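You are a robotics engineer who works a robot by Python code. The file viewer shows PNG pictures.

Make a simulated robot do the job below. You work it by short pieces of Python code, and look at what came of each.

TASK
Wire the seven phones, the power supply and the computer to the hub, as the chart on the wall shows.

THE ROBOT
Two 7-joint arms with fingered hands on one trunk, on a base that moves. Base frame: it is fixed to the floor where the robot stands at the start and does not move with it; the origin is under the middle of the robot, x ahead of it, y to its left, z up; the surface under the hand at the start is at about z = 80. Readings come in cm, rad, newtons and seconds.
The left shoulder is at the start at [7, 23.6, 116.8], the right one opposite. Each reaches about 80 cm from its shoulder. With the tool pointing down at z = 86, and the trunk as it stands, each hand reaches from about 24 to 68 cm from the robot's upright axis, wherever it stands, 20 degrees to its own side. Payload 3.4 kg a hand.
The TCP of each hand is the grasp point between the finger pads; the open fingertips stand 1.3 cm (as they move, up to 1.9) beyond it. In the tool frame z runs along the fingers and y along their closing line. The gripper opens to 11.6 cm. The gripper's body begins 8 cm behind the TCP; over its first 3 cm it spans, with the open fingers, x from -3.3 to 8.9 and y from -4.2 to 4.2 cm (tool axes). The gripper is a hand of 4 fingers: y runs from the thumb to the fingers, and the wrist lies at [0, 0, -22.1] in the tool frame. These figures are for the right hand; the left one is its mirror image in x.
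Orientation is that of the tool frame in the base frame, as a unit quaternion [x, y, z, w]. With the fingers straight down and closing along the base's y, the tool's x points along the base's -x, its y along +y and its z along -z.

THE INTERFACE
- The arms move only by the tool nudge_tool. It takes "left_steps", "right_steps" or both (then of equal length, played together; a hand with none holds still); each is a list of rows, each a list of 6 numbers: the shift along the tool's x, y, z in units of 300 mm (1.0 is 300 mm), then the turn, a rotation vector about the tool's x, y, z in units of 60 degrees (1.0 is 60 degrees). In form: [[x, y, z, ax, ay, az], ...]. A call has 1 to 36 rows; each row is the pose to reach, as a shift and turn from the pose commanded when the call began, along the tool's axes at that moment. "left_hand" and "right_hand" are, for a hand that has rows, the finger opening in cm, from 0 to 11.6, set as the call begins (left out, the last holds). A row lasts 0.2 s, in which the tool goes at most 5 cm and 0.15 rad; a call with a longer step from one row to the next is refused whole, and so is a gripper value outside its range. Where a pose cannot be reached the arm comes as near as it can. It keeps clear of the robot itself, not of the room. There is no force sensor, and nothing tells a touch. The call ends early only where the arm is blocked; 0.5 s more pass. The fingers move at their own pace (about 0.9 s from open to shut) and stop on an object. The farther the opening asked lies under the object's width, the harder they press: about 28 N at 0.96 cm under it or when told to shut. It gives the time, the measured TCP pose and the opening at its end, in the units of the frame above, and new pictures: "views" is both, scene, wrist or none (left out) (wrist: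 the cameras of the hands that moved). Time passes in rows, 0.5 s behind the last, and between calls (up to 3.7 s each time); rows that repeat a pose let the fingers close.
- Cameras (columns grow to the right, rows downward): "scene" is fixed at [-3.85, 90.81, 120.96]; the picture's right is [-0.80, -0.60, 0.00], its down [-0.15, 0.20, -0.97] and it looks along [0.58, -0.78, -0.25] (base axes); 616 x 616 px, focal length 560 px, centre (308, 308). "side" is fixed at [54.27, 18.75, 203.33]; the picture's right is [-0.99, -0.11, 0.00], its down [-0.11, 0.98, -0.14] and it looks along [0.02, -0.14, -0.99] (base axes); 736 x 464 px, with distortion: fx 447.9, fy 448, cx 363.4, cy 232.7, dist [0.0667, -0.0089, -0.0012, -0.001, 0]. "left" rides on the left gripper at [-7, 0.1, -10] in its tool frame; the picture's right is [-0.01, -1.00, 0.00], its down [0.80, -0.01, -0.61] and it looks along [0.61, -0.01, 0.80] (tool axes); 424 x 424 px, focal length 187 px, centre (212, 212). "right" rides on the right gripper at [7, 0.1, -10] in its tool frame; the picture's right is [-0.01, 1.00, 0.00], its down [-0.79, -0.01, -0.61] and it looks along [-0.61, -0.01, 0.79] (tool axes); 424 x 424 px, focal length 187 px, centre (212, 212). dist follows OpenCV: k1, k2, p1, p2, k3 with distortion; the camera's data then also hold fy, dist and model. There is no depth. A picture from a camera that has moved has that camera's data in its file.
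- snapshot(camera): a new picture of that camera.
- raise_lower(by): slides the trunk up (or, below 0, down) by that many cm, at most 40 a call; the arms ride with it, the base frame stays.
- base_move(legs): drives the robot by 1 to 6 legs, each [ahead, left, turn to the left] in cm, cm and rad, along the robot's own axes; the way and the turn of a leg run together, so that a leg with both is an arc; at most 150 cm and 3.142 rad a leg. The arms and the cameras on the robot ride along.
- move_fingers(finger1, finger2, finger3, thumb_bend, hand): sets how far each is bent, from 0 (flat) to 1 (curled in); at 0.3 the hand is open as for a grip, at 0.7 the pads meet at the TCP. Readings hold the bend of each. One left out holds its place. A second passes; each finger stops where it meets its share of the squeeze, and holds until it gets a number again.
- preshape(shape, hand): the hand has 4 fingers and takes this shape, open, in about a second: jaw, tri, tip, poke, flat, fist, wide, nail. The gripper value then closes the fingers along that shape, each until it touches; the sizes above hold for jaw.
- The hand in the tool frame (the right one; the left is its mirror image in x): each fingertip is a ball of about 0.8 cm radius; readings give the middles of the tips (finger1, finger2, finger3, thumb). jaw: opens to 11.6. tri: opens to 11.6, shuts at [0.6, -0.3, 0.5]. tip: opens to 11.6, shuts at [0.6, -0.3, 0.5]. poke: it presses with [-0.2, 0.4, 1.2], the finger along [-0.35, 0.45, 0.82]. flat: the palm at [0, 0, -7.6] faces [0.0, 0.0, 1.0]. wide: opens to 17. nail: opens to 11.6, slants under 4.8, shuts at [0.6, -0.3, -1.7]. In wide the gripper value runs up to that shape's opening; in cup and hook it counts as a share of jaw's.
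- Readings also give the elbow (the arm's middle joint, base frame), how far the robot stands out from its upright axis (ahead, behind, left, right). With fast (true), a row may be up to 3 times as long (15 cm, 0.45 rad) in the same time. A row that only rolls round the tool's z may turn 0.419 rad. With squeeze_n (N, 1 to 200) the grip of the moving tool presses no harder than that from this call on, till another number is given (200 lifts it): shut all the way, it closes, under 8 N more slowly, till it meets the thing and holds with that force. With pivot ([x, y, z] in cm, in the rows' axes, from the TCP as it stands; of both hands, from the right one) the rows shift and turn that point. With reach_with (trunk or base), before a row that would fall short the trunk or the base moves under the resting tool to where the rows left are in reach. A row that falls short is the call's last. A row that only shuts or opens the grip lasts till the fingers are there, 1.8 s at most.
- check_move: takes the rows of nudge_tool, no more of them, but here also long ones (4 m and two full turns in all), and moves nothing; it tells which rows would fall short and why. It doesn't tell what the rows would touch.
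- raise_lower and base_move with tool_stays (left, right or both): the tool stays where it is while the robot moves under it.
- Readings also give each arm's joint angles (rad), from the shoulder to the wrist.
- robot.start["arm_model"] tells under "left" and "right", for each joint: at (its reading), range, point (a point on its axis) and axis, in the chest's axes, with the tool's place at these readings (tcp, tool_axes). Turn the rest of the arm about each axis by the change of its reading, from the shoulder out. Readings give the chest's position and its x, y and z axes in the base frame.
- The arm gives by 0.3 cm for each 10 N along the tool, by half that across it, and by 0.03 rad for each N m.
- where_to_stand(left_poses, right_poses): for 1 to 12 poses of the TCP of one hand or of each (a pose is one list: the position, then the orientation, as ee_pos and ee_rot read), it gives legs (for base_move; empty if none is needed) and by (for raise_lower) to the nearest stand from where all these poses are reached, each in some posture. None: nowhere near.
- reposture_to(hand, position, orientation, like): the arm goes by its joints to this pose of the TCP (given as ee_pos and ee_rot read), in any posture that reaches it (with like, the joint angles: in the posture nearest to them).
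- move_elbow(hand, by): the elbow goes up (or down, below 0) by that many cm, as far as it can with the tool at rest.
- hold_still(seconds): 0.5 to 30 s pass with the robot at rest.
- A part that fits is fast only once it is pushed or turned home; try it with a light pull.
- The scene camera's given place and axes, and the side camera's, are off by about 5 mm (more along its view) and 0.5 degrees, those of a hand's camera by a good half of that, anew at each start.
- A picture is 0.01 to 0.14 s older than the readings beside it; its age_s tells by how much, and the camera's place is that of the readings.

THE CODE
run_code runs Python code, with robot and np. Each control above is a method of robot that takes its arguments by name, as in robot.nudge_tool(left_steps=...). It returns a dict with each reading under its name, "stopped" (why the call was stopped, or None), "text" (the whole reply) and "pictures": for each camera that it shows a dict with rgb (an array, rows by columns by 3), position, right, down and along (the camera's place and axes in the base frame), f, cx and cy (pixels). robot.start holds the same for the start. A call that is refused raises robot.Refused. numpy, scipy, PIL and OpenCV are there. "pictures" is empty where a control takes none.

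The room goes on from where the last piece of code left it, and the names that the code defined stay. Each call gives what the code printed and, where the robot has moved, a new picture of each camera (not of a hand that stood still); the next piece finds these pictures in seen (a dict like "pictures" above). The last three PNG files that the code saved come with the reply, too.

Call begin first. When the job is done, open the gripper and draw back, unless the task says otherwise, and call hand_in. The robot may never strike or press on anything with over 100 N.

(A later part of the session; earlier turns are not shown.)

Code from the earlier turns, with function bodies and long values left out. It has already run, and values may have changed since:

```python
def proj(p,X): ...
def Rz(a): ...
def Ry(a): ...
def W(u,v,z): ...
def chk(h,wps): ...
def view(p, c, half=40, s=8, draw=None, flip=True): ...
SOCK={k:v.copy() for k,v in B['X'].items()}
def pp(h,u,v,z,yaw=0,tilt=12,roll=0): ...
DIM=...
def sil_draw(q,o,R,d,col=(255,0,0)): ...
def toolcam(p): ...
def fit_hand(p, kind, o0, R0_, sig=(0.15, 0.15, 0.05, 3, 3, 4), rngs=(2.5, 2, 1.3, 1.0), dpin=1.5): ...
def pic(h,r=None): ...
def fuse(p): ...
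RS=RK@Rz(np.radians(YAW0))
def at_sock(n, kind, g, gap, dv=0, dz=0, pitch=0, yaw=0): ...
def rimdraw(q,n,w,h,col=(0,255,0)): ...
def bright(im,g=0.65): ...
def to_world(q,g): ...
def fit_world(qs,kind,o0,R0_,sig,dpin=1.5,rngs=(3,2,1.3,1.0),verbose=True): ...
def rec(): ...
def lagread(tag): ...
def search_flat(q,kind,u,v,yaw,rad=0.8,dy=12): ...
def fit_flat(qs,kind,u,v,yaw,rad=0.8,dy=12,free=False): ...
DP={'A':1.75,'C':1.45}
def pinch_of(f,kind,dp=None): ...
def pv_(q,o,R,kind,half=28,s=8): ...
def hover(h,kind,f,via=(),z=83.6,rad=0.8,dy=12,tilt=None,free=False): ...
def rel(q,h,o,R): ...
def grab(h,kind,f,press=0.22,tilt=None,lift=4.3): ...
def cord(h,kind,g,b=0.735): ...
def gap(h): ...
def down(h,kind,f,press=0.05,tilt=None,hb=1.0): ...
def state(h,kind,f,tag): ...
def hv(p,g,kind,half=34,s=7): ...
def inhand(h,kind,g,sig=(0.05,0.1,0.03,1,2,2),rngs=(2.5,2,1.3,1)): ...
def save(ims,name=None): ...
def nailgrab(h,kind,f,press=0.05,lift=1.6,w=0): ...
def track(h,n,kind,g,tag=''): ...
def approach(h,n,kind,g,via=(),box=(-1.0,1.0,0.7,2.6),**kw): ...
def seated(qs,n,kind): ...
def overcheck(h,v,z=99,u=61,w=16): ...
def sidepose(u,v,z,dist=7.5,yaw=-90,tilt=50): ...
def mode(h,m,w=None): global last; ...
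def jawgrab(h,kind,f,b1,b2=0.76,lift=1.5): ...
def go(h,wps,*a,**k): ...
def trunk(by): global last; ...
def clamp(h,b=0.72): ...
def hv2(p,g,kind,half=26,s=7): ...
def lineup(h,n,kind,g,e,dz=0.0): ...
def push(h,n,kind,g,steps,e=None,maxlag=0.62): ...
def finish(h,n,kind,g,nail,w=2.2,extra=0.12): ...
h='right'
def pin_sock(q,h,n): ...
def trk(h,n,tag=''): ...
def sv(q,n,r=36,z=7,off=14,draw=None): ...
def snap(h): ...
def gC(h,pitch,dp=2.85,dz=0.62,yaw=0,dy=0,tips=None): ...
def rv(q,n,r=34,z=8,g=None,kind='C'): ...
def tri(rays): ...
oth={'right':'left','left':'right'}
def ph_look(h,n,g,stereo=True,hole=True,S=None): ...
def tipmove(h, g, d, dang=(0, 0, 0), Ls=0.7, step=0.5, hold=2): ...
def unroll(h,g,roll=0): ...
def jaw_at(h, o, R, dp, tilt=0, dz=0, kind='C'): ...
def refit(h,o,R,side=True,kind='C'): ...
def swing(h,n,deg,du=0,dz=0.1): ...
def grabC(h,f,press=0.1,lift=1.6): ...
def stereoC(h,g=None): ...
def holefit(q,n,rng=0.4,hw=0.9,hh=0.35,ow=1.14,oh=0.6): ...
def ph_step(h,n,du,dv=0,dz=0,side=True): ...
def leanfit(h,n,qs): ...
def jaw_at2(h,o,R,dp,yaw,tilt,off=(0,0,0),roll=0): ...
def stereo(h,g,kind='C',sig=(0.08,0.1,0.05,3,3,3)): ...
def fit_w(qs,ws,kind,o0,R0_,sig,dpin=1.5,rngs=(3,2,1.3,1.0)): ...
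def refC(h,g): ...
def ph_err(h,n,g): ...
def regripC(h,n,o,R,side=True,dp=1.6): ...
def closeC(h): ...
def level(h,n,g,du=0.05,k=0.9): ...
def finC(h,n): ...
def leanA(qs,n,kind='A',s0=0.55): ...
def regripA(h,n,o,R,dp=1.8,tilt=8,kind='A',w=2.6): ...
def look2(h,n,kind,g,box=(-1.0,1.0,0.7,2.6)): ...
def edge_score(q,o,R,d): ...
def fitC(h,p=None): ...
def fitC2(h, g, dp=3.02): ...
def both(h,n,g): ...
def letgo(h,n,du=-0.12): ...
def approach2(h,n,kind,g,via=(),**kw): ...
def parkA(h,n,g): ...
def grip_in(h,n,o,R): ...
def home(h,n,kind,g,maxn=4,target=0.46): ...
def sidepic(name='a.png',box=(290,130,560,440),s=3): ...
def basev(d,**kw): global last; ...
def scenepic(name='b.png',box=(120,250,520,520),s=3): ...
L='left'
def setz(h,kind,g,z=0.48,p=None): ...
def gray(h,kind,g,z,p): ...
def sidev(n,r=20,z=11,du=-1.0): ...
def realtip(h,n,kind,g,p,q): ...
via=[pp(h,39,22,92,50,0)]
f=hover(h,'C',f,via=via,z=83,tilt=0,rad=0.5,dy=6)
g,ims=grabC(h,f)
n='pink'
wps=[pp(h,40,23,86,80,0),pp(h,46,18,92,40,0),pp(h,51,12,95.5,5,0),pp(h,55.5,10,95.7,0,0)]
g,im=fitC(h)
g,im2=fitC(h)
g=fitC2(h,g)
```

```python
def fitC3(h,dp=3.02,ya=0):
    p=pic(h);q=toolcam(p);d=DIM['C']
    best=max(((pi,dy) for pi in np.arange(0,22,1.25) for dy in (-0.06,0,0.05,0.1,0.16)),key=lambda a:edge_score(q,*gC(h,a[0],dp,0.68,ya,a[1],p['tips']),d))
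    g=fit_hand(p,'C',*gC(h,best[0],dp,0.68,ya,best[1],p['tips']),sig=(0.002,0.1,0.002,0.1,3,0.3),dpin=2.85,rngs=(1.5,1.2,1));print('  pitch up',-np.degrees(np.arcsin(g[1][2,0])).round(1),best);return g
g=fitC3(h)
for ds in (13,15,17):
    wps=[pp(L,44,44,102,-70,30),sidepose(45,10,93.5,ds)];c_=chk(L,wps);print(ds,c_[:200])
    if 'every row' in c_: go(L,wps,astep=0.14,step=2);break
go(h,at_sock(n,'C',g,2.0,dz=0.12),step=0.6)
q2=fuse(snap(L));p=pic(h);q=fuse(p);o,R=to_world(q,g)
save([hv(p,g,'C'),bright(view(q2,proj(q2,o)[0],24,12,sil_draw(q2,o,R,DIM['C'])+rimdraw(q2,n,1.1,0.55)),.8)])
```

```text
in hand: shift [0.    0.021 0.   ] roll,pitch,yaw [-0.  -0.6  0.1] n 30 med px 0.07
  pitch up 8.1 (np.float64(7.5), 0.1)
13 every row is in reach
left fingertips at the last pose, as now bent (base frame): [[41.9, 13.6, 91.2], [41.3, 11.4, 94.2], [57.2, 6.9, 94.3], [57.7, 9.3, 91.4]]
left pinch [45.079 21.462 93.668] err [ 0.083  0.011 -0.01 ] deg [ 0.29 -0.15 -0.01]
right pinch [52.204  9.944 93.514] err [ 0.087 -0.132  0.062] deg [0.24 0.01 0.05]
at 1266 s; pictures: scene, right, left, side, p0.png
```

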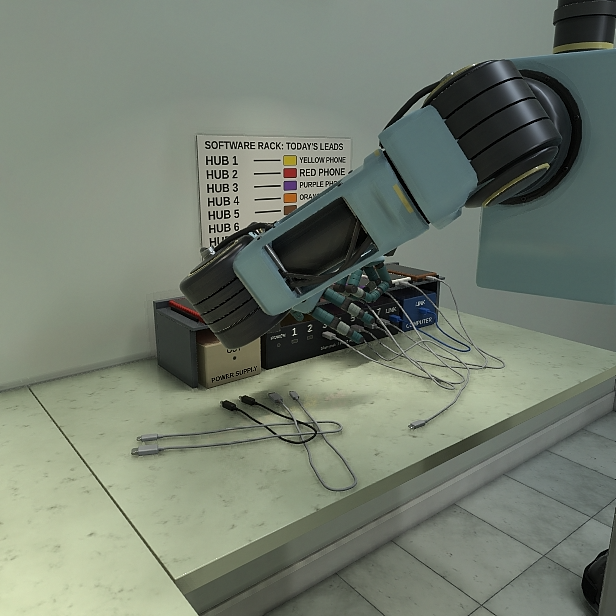

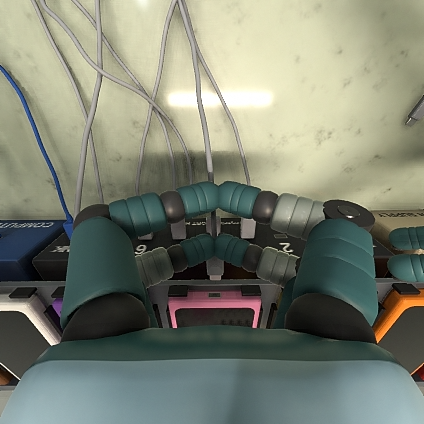

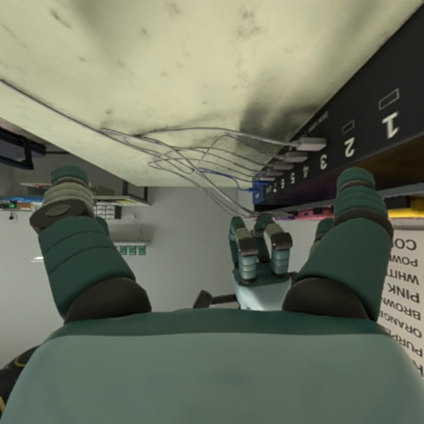

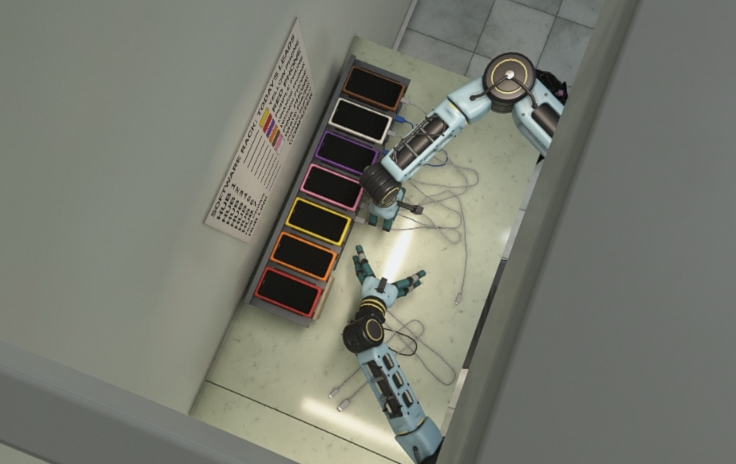

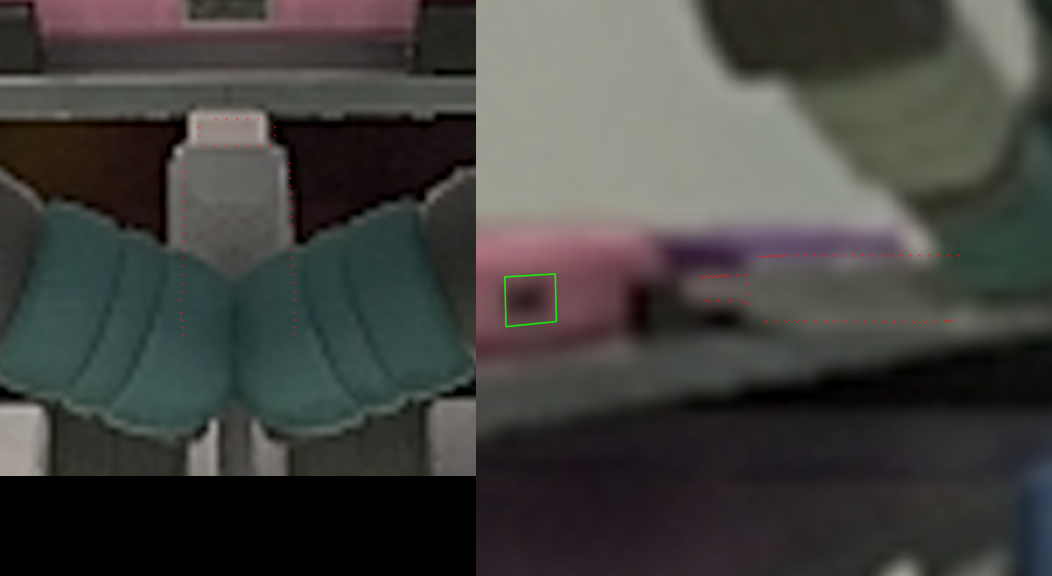

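```python
g=(g[0]+g[1]@np.array([0.08,0.065,0]),g[1])
go(h,at_sock(n,'C',g,0.8,dz=0.08),step=0.4)
e=ph_err(h,n,g);save(both(h,n,g))
```

```text
right pinch [53.225 10.063 93.3  ] err [-0.014  0.048 -0.108] deg [0.13 0.11 0.29]
 tip vs hole (mono, fixed g) [-0.85 -0.01 -0.12] score 0.78 hole [0.06 0.06]
at 1270 s; pictures: scene, right, side, p1.png
```

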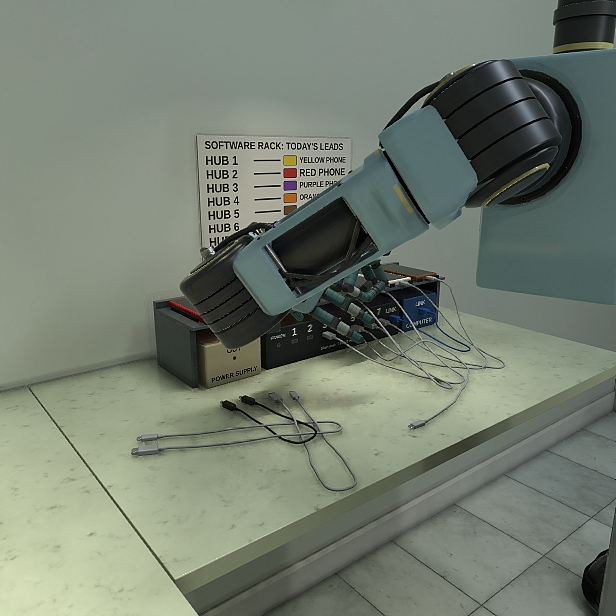

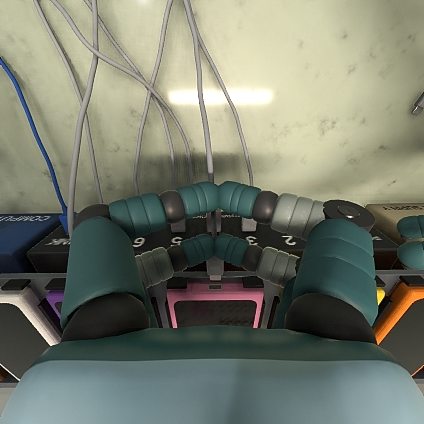

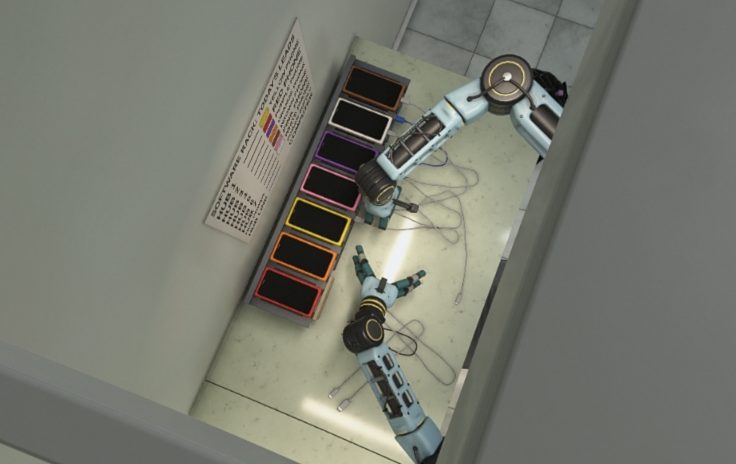

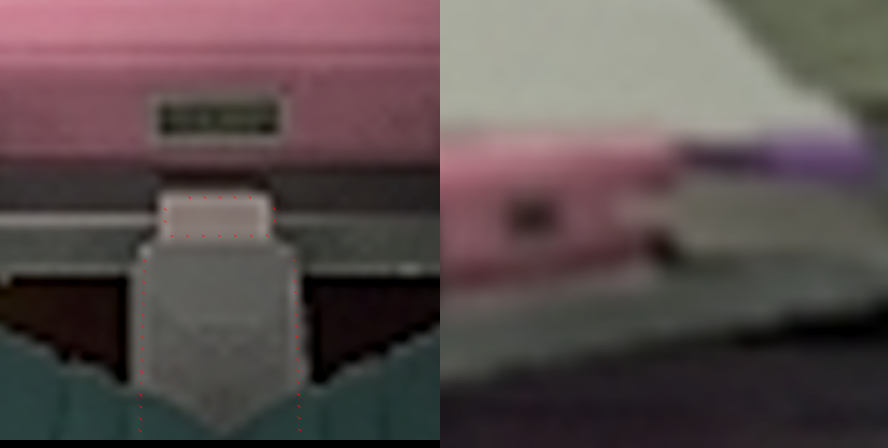

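```python
ims=[ph_step(h,n,0.5,-0.01,0.03),ph_step(h,n,0.25,0,0)];save(ims)
```

```text
pinch [-4.11 -0.08  0.61] cmd [-4.03 -0.07  0.66] lag [0.09 0.01 0.05] gap -0.4
pinch [-3.8  -0.06  0.53] cmd [-3.78 -0.07  0.66] lag [ 0.03 -0.02  0.13] gap -0.4
at 1275 s; pictures: scene, right, side, p2.png
```

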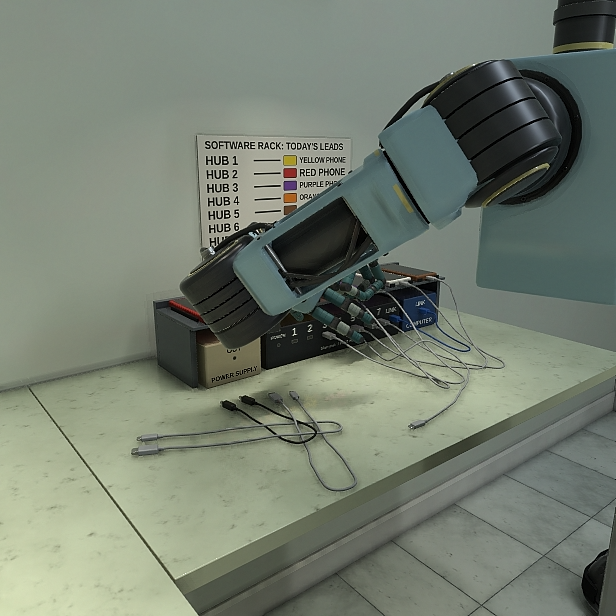

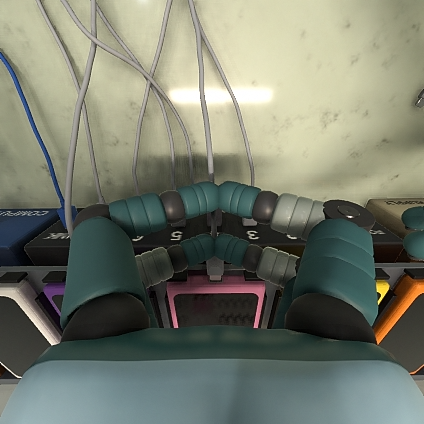

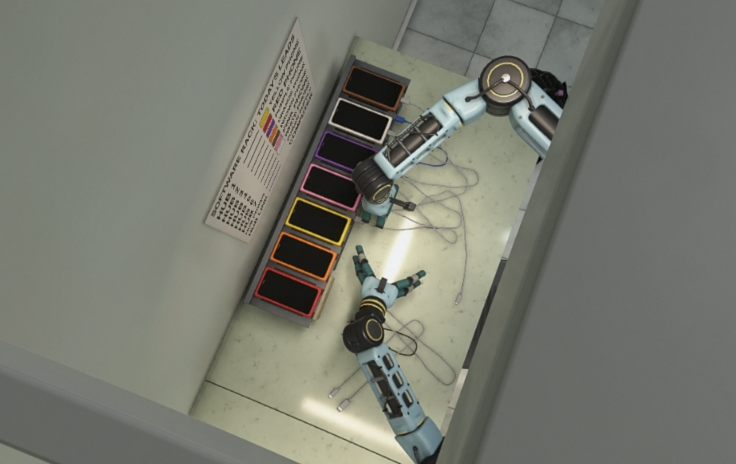

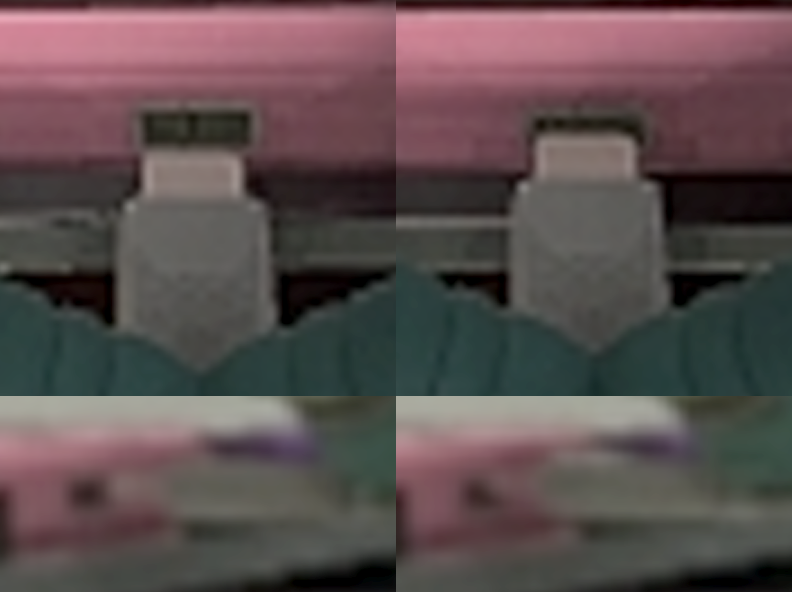

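```python
ims=[ph_step(h,n,0.18,0,0.03),ph_step(h,n,0.15,0,0)];save(ims)
```

```text
pinch [-3.55 -0.11  0.59] cmd [-3.6  -0.07  0.69] lag [-0.04  0.03  0.1 ] gap -0.4
pinch [-3.55 -0.16  0.7 ] cmd [-3.45 -0.07  0.69] lag [ 0.1   0.09 -0.  ] gap -0.4
at 1279 s; pictures: scene, side, p3.png
```

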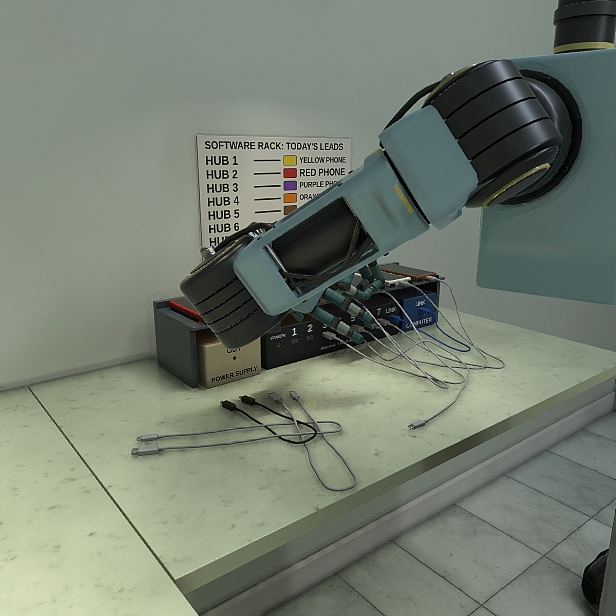

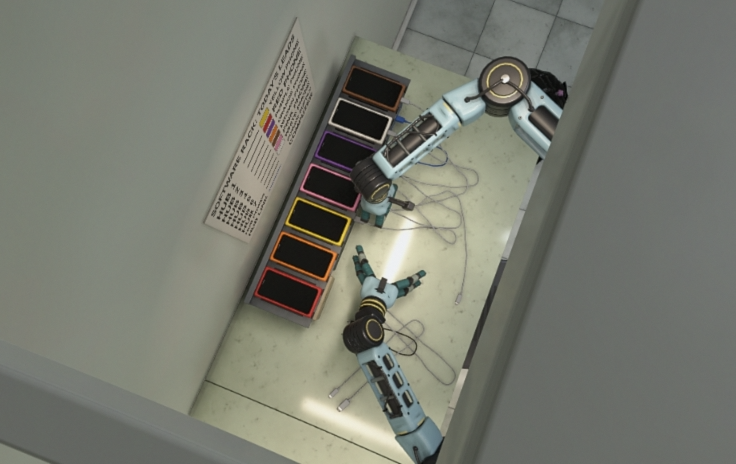

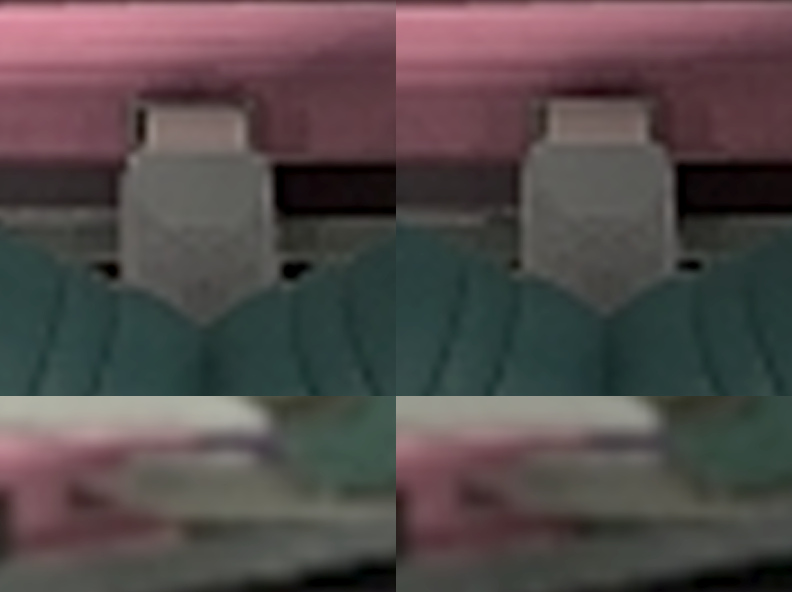

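```python
ims=[ph_step(h,n,0.12,0.05,-0.02)];save(ims)
```

```text
pinch [-3.52 -0.13  0.58] cmd [-3.33 -0.02  0.67] lag [0.19 0.1  0.09] gap -0.4
at 1282 s; pictures: scene, side, p4.png
```

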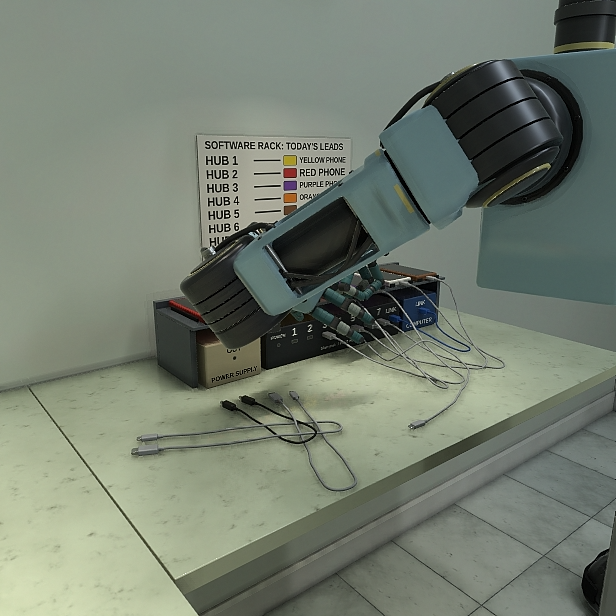

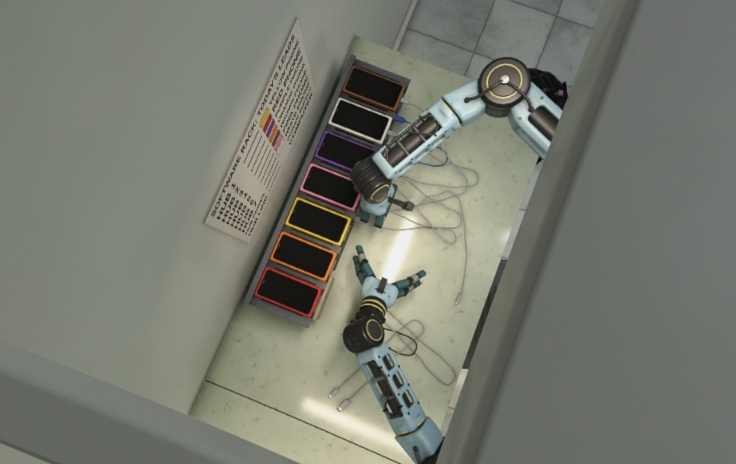

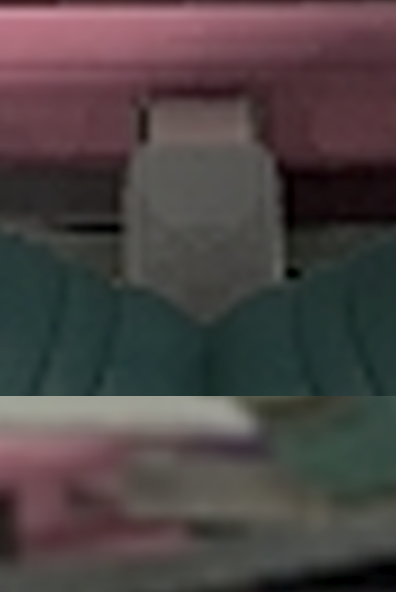

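```python
ims=[ph_step(h,n,-0.03,0.09,0.0)];save(ims)
```

```text
pinch [-3.44  0.05  0.63] cmd [-3.36  0.07  0.67] lag [0.08 0.01 0.04] gap -0.4
at 1285 s; pictures: scene, side, p5.png
```

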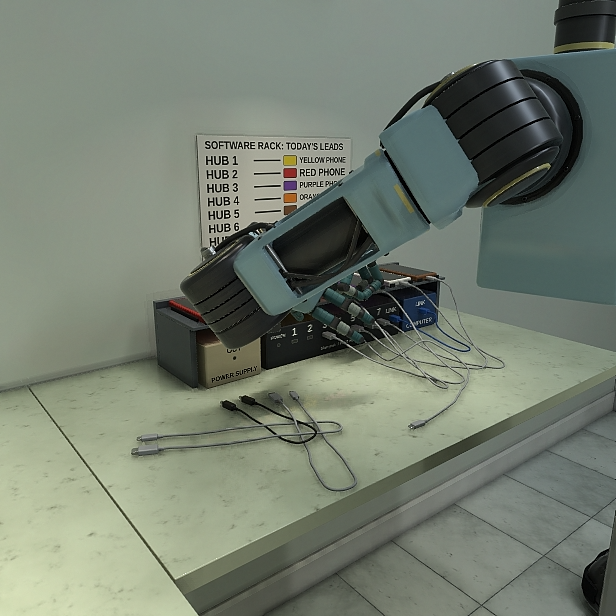

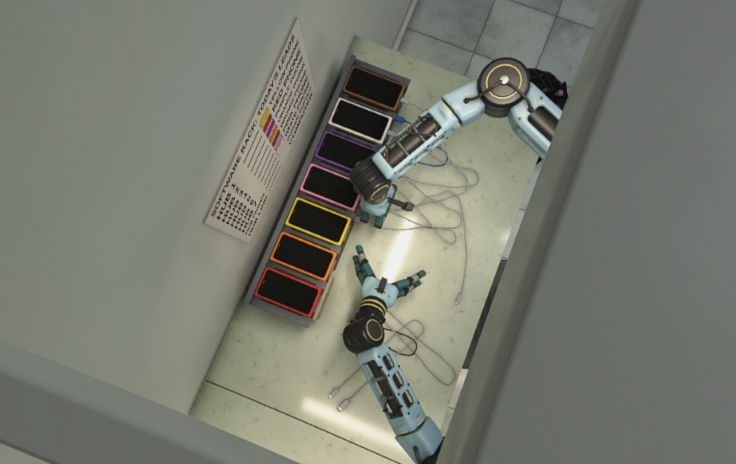

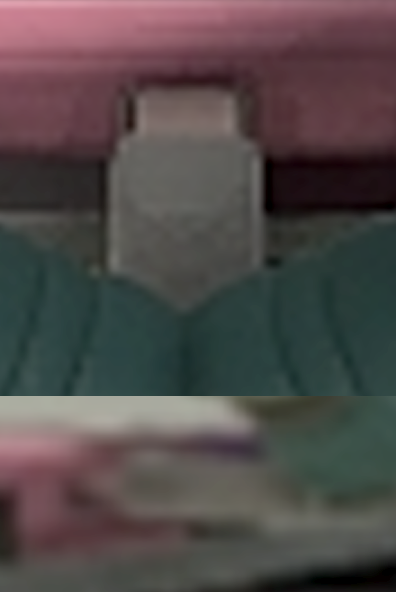

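```python
ims=[ph_step(h,n,0.11,-0.02,0.0)];save(ims)
```

```text
pinch [-3.44  0.09  0.64] cmd [-3.25  0.05  0.67] lag [ 0.19 -0.04  0.04] gap -0.4
at 1288 s; pictures: scene, side, p6.png
```

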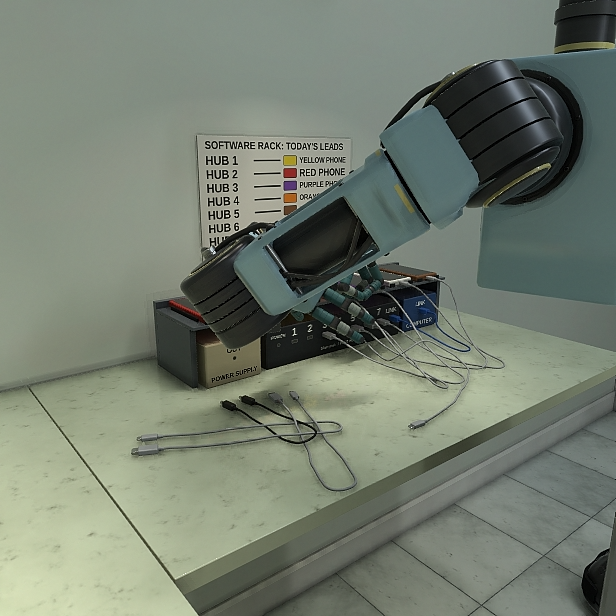

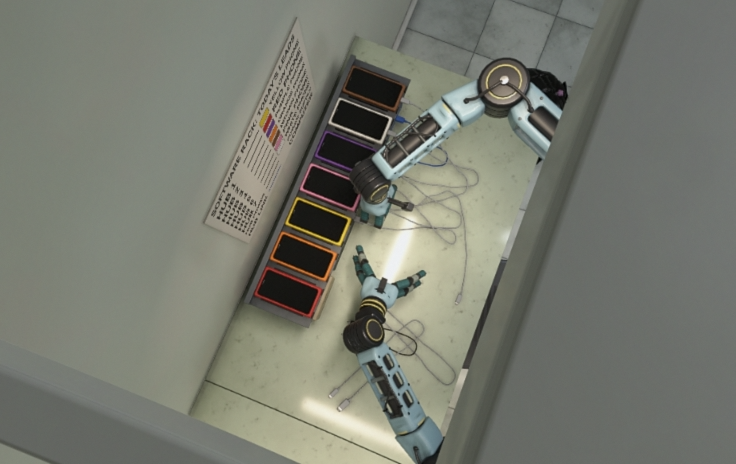

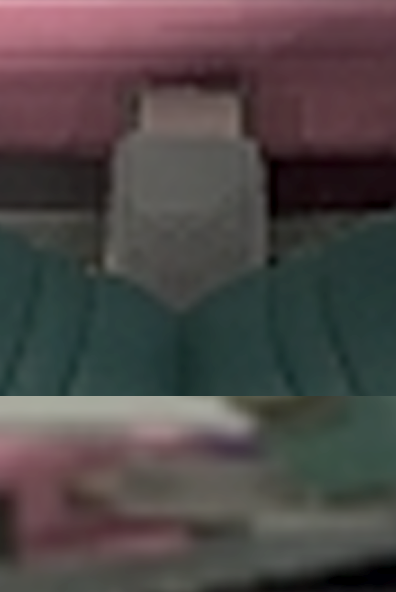

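```python
ims=[ph_step(h,n,-0.4,-0.04,0.0),ph_step(h,n,0.0,0,-0.11)];save(ims)
```

```text
pinch [-3.6  -0.09  0.65] cmd [-3.65  0.01  0.67] lag [-0.05  0.1   0.03] gap -0.4
pinch [-3.61 -0.1   0.63] cmd [-3.65  0.01  0.56] lag [-0.03  0.11 -0.07] gap -0.4
at 1293 s; pictures: scene, side, p0.png
```

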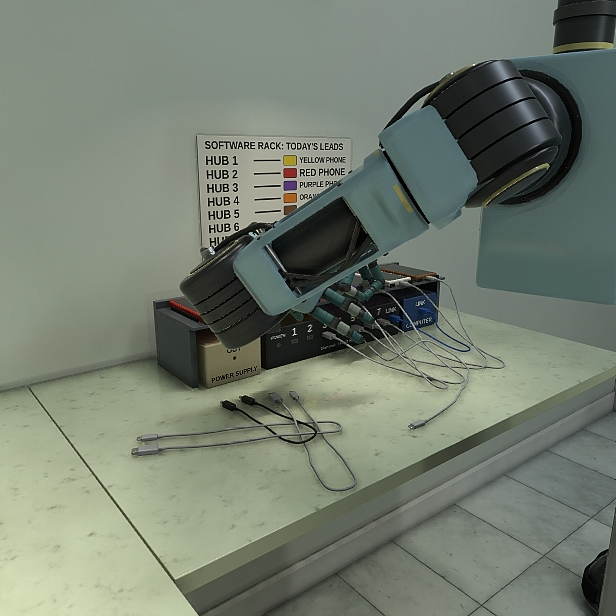

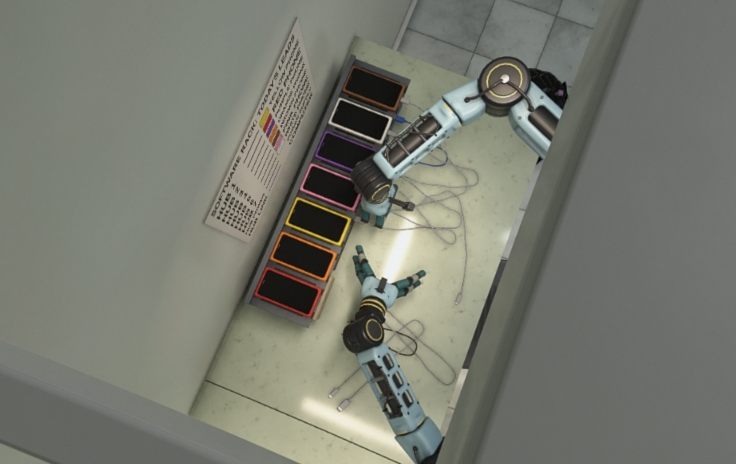

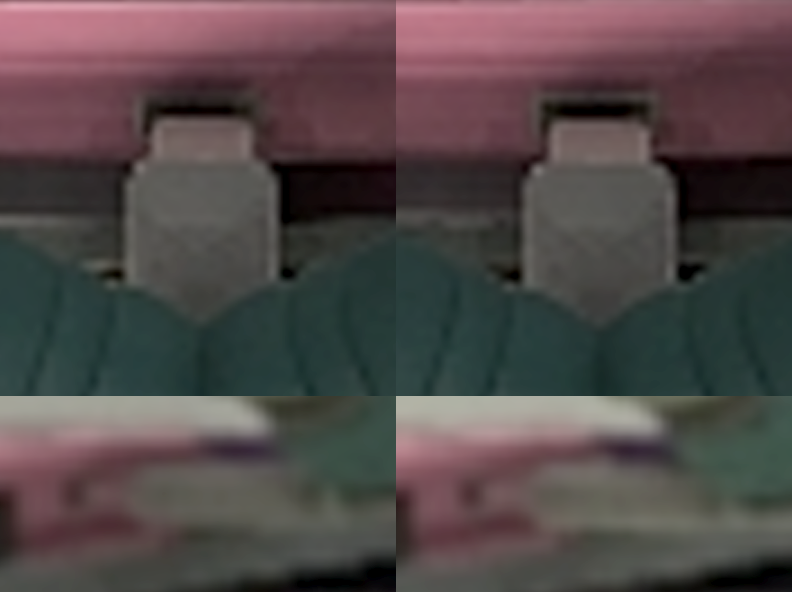

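```python
ims=[ph_step(h,n,0.14,0.0,-0.02),ph_step(h,n,0.12,0,0)];save(ims)
```

```text
pinch [-3.55 -0.11  0.59] cmd [-3.51  0.01  0.54] lag [ 0.05  0.12 -0.04] gap -0.4
pinch [-3.34 -0.05  0.56] cmd [-3.39  0.01  0.54] lag [-0.04  0.05 -0.02] gap -0.4
at 1297 s; pictures: scene, side, p1.png
```

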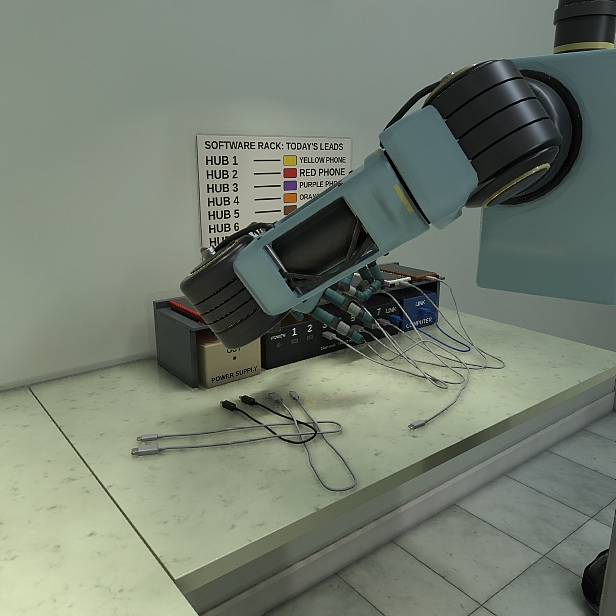

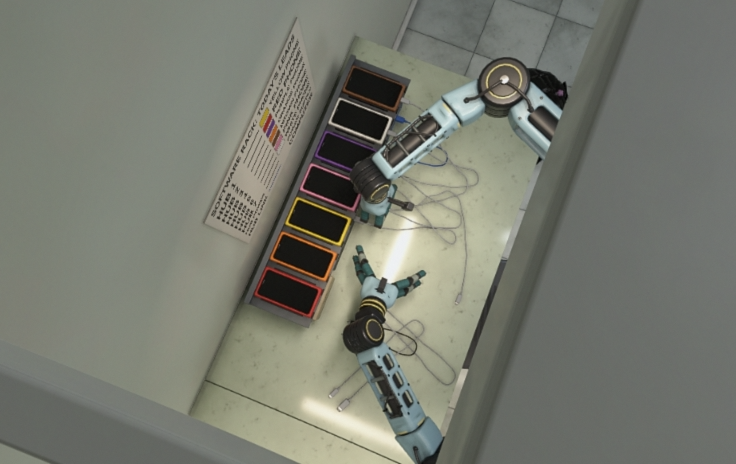

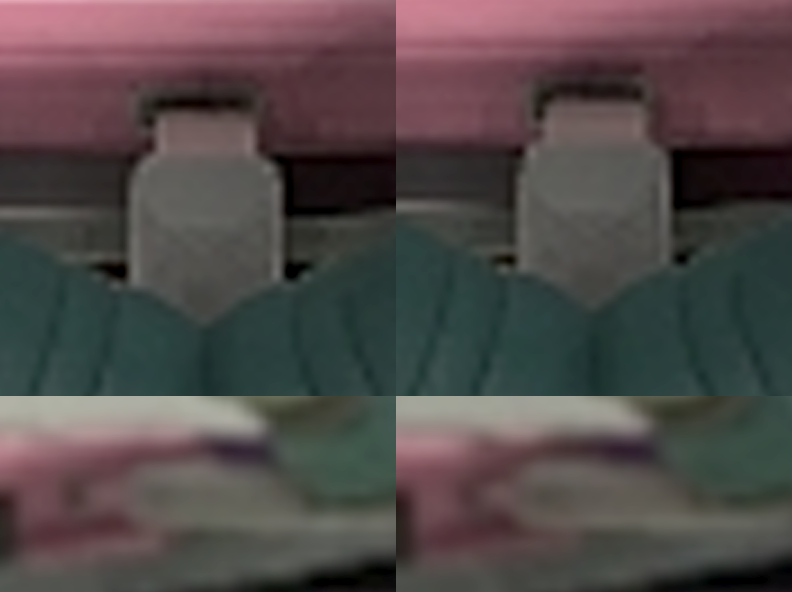

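```python
ims=[ph_step(h,n,0.13,0.0,0.03),ph_step(h,n,0.12,0,0)];save(ims)
```

```text
pinch [-3.39 -0.01  0.5 ] cmd [-3.26  0.01  0.57] lag [0.14 0.01 0.07] gap -0.4
pinch [-3.27  0.08  0.65] cmd [-3.14  0.01  0.57] lag [ 0.14 -0.07 -0.08] gap -0.4
at 1301 s; pictures: scene, side, p2.png
```

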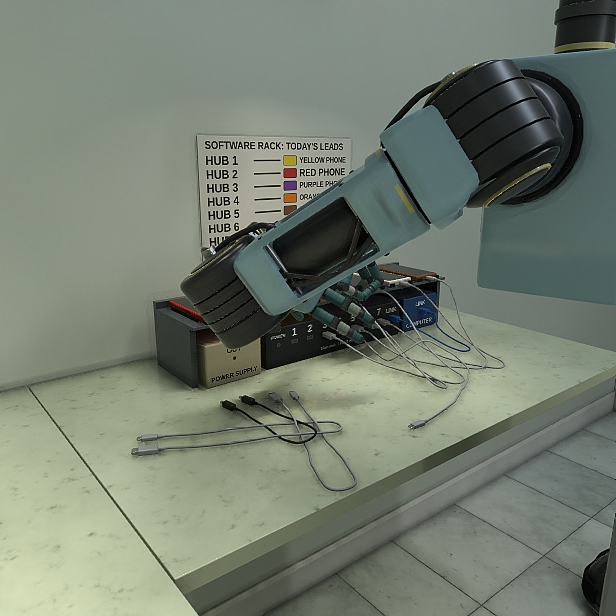

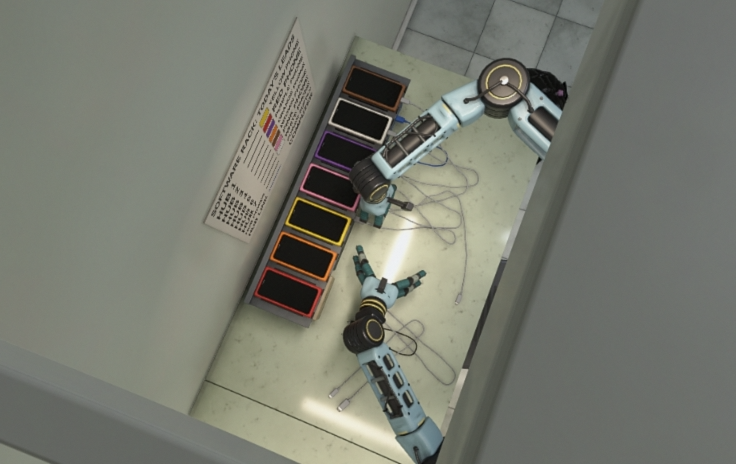

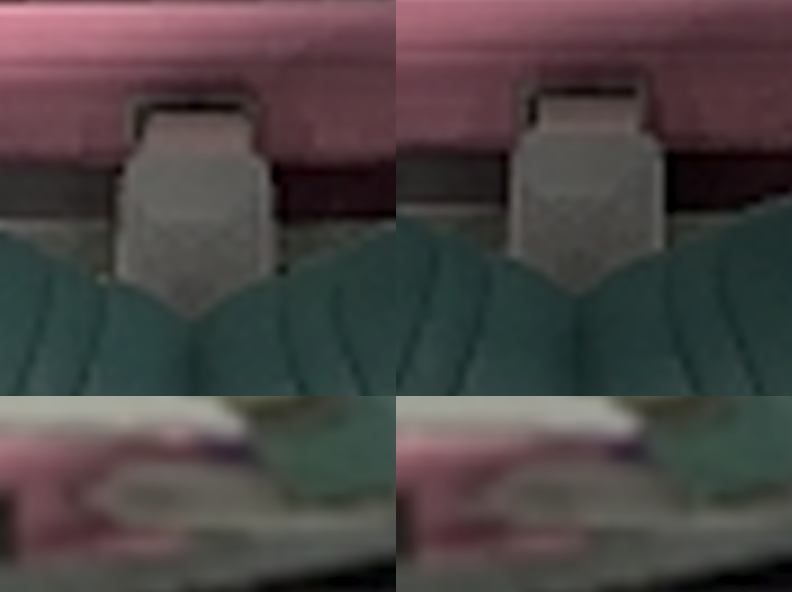

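```python
ims=[ph_step(h,n,0.11,0.0,-0.02)];save(ims)
```

```text
pinch [-3.28  0.05  0.69] cmd [-3.03  0.01  0.55] lag [ 0.25 -0.04 -0.14] gap -0.4
at 1304 s; pictures: scene, side, p3.png
```

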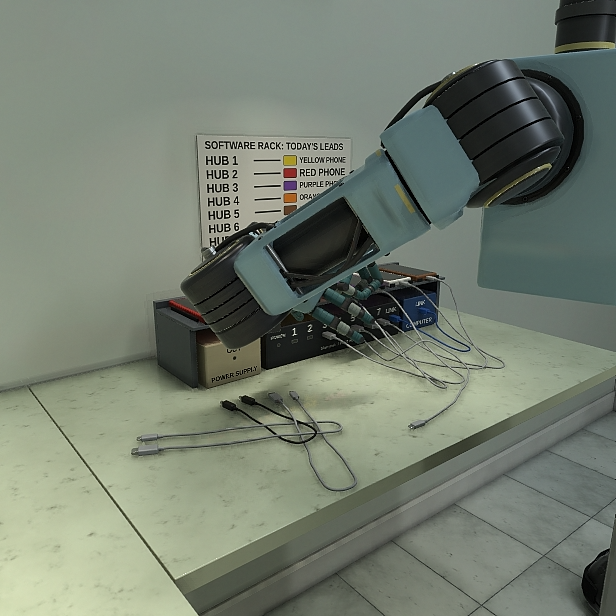

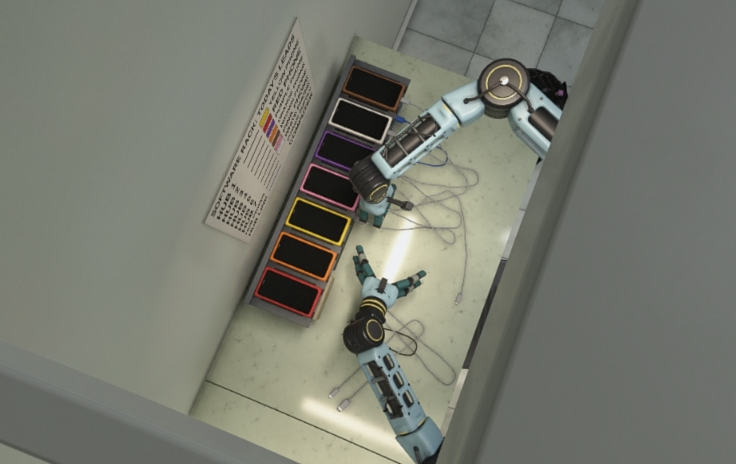

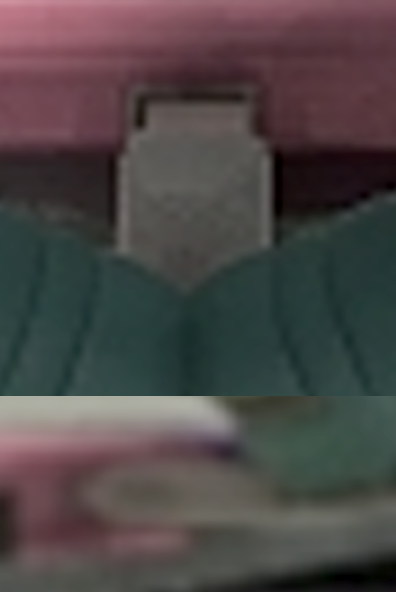

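```python
ims=[ph_step(h,n,0.07,0.05,0.02)];save(ims)
```

```text
pinch [-3.28  0.05  0.69] cmd [-2.96  0.06  0.57] lag [ 0.32  0.01 -0.12] gap -0.4
at 1307 s; pictures: scene, side, p4.png
```

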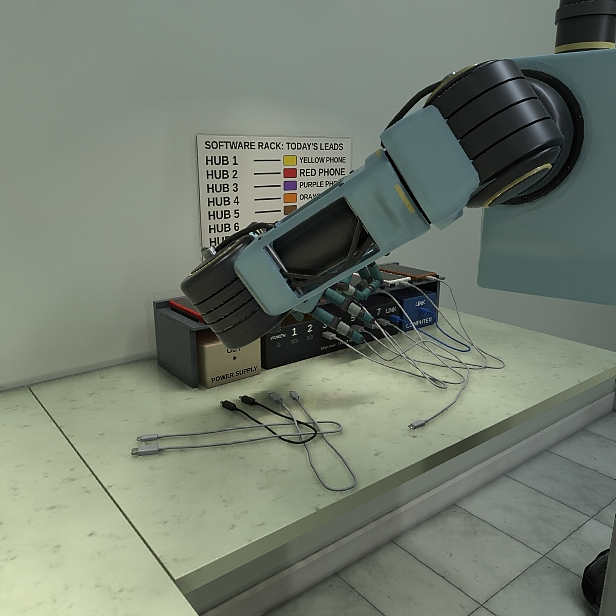

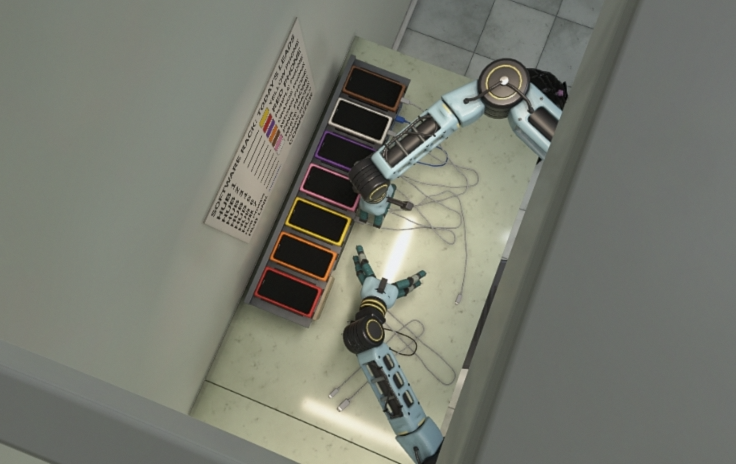

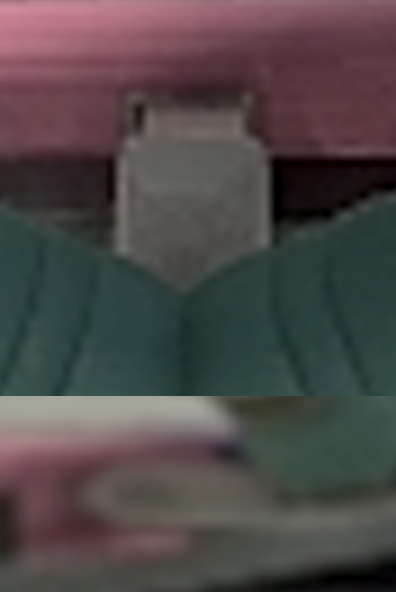

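```python
o,R,ims=letgo(h,n,du=-0.16);save(ims)
```

```text
(15, -5, 0, 0.55, 0)
fit: shift [ 0.075  0.029 -0.242] roll,pitch,yaw [-14.4   5.2   3.4] n [57, 42] med px 0.19
tip [ 0.28  0.01 -0.09] roll,pitch,yaw [-14.8   9.4  -2.2]
at 1314 s; pictures: scene, right, side, p5.png
```

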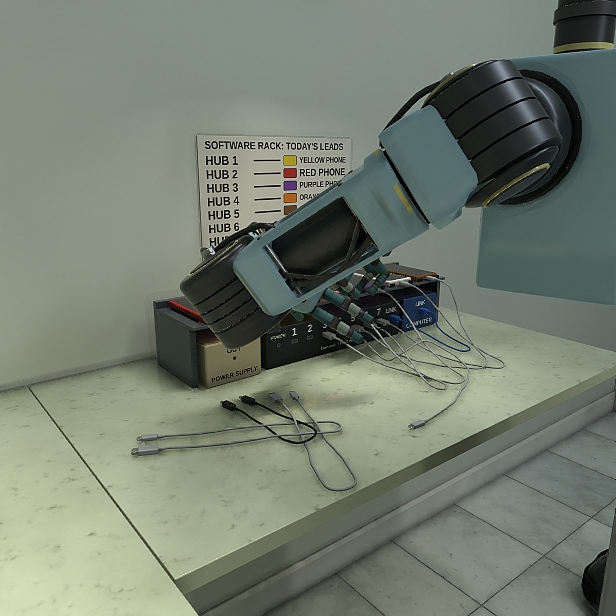

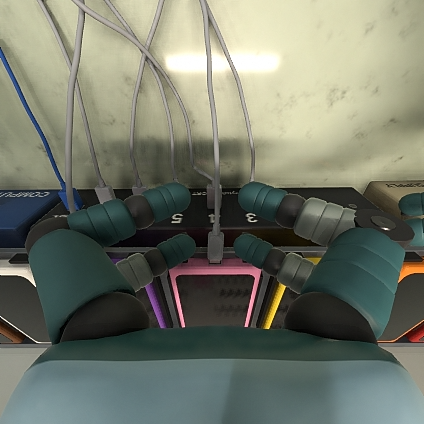

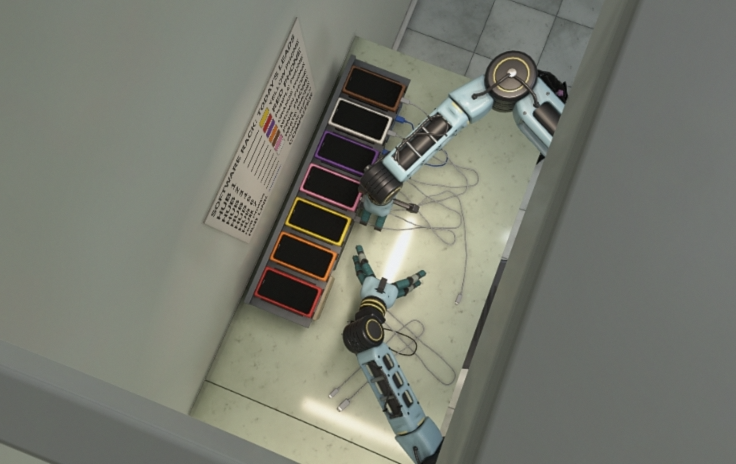

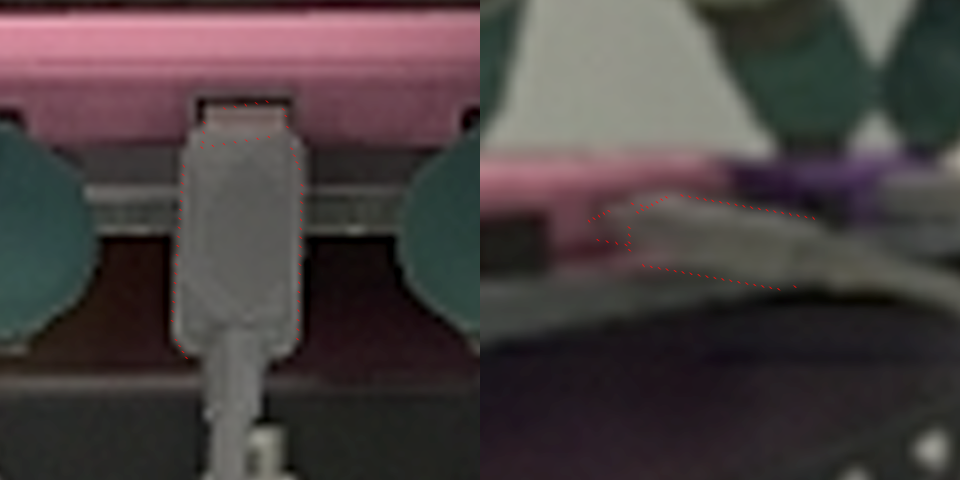

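```python
def leanfix(h,n,pi,ya,s=0.52):
    q=fuse(pic(h));q2=fuse(snap(oth[h]));c=W(*SOCK[n])+[0,0,0.08];R=RS@Rz(np.radians(ya))@Ry(np.radians(-pi))
    o,R=fit_world([q,q2],'C',c-R[:,0]*s,R,(0.1,0.1,0.03,0.1,3,3),dpin=-0.6,rngs=(2,1.3,1));Rr=RS.T@R
    print('tip',(RS.T@(o+R[:,0]*0.7-W(*SOCK[n]))).round(2),'roll,pitch,yaw',np.degrees([np.arcsin(Rr[2,1]),np.arcsin(Rr[2,0]),np.arctan2(Rr[1,0],Rr[0,0])]).round(1))
    return o,R,[bright(view(q_,proj(q_,o-R[:,0]*1)[0],r_,z_,sil_draw(q_,o,R,DIM['C'])),.8) for q_,r_,z_ in zip((q,q2),(30,24),(8,10))]
o,R,ims=leanfix(h,n,13,-3)
g,e,ims2=regripC(h,n,o,R);save(ims+ims2)
```

```text
fit: shift [-0.103 -0.007 -0.034] roll,pitch,yaw [-0.   0.   0.4] n [38, 47] med px 0.26
tip [ 0.08 -0.01  0.06] roll,pitch,yaw [-0.1 13.  -2.6]
in hand: shift [-0.045 -0.005  0.009] roll,pitch,yaw [0.  0.2 0.7] n 43 med px 0.45
 pinch in plug [-1.42 -0.02  0.77]
in hand: shift [ 0.072 -0.047  0.007] roll,pitch,yaw [-0.   0.1 -0.3] n 26 med px 0.23
 pinch in plug [-1.62 -0.11 -0.  ]
at 1321 s; pictures: scene, right, side, p6.png
```

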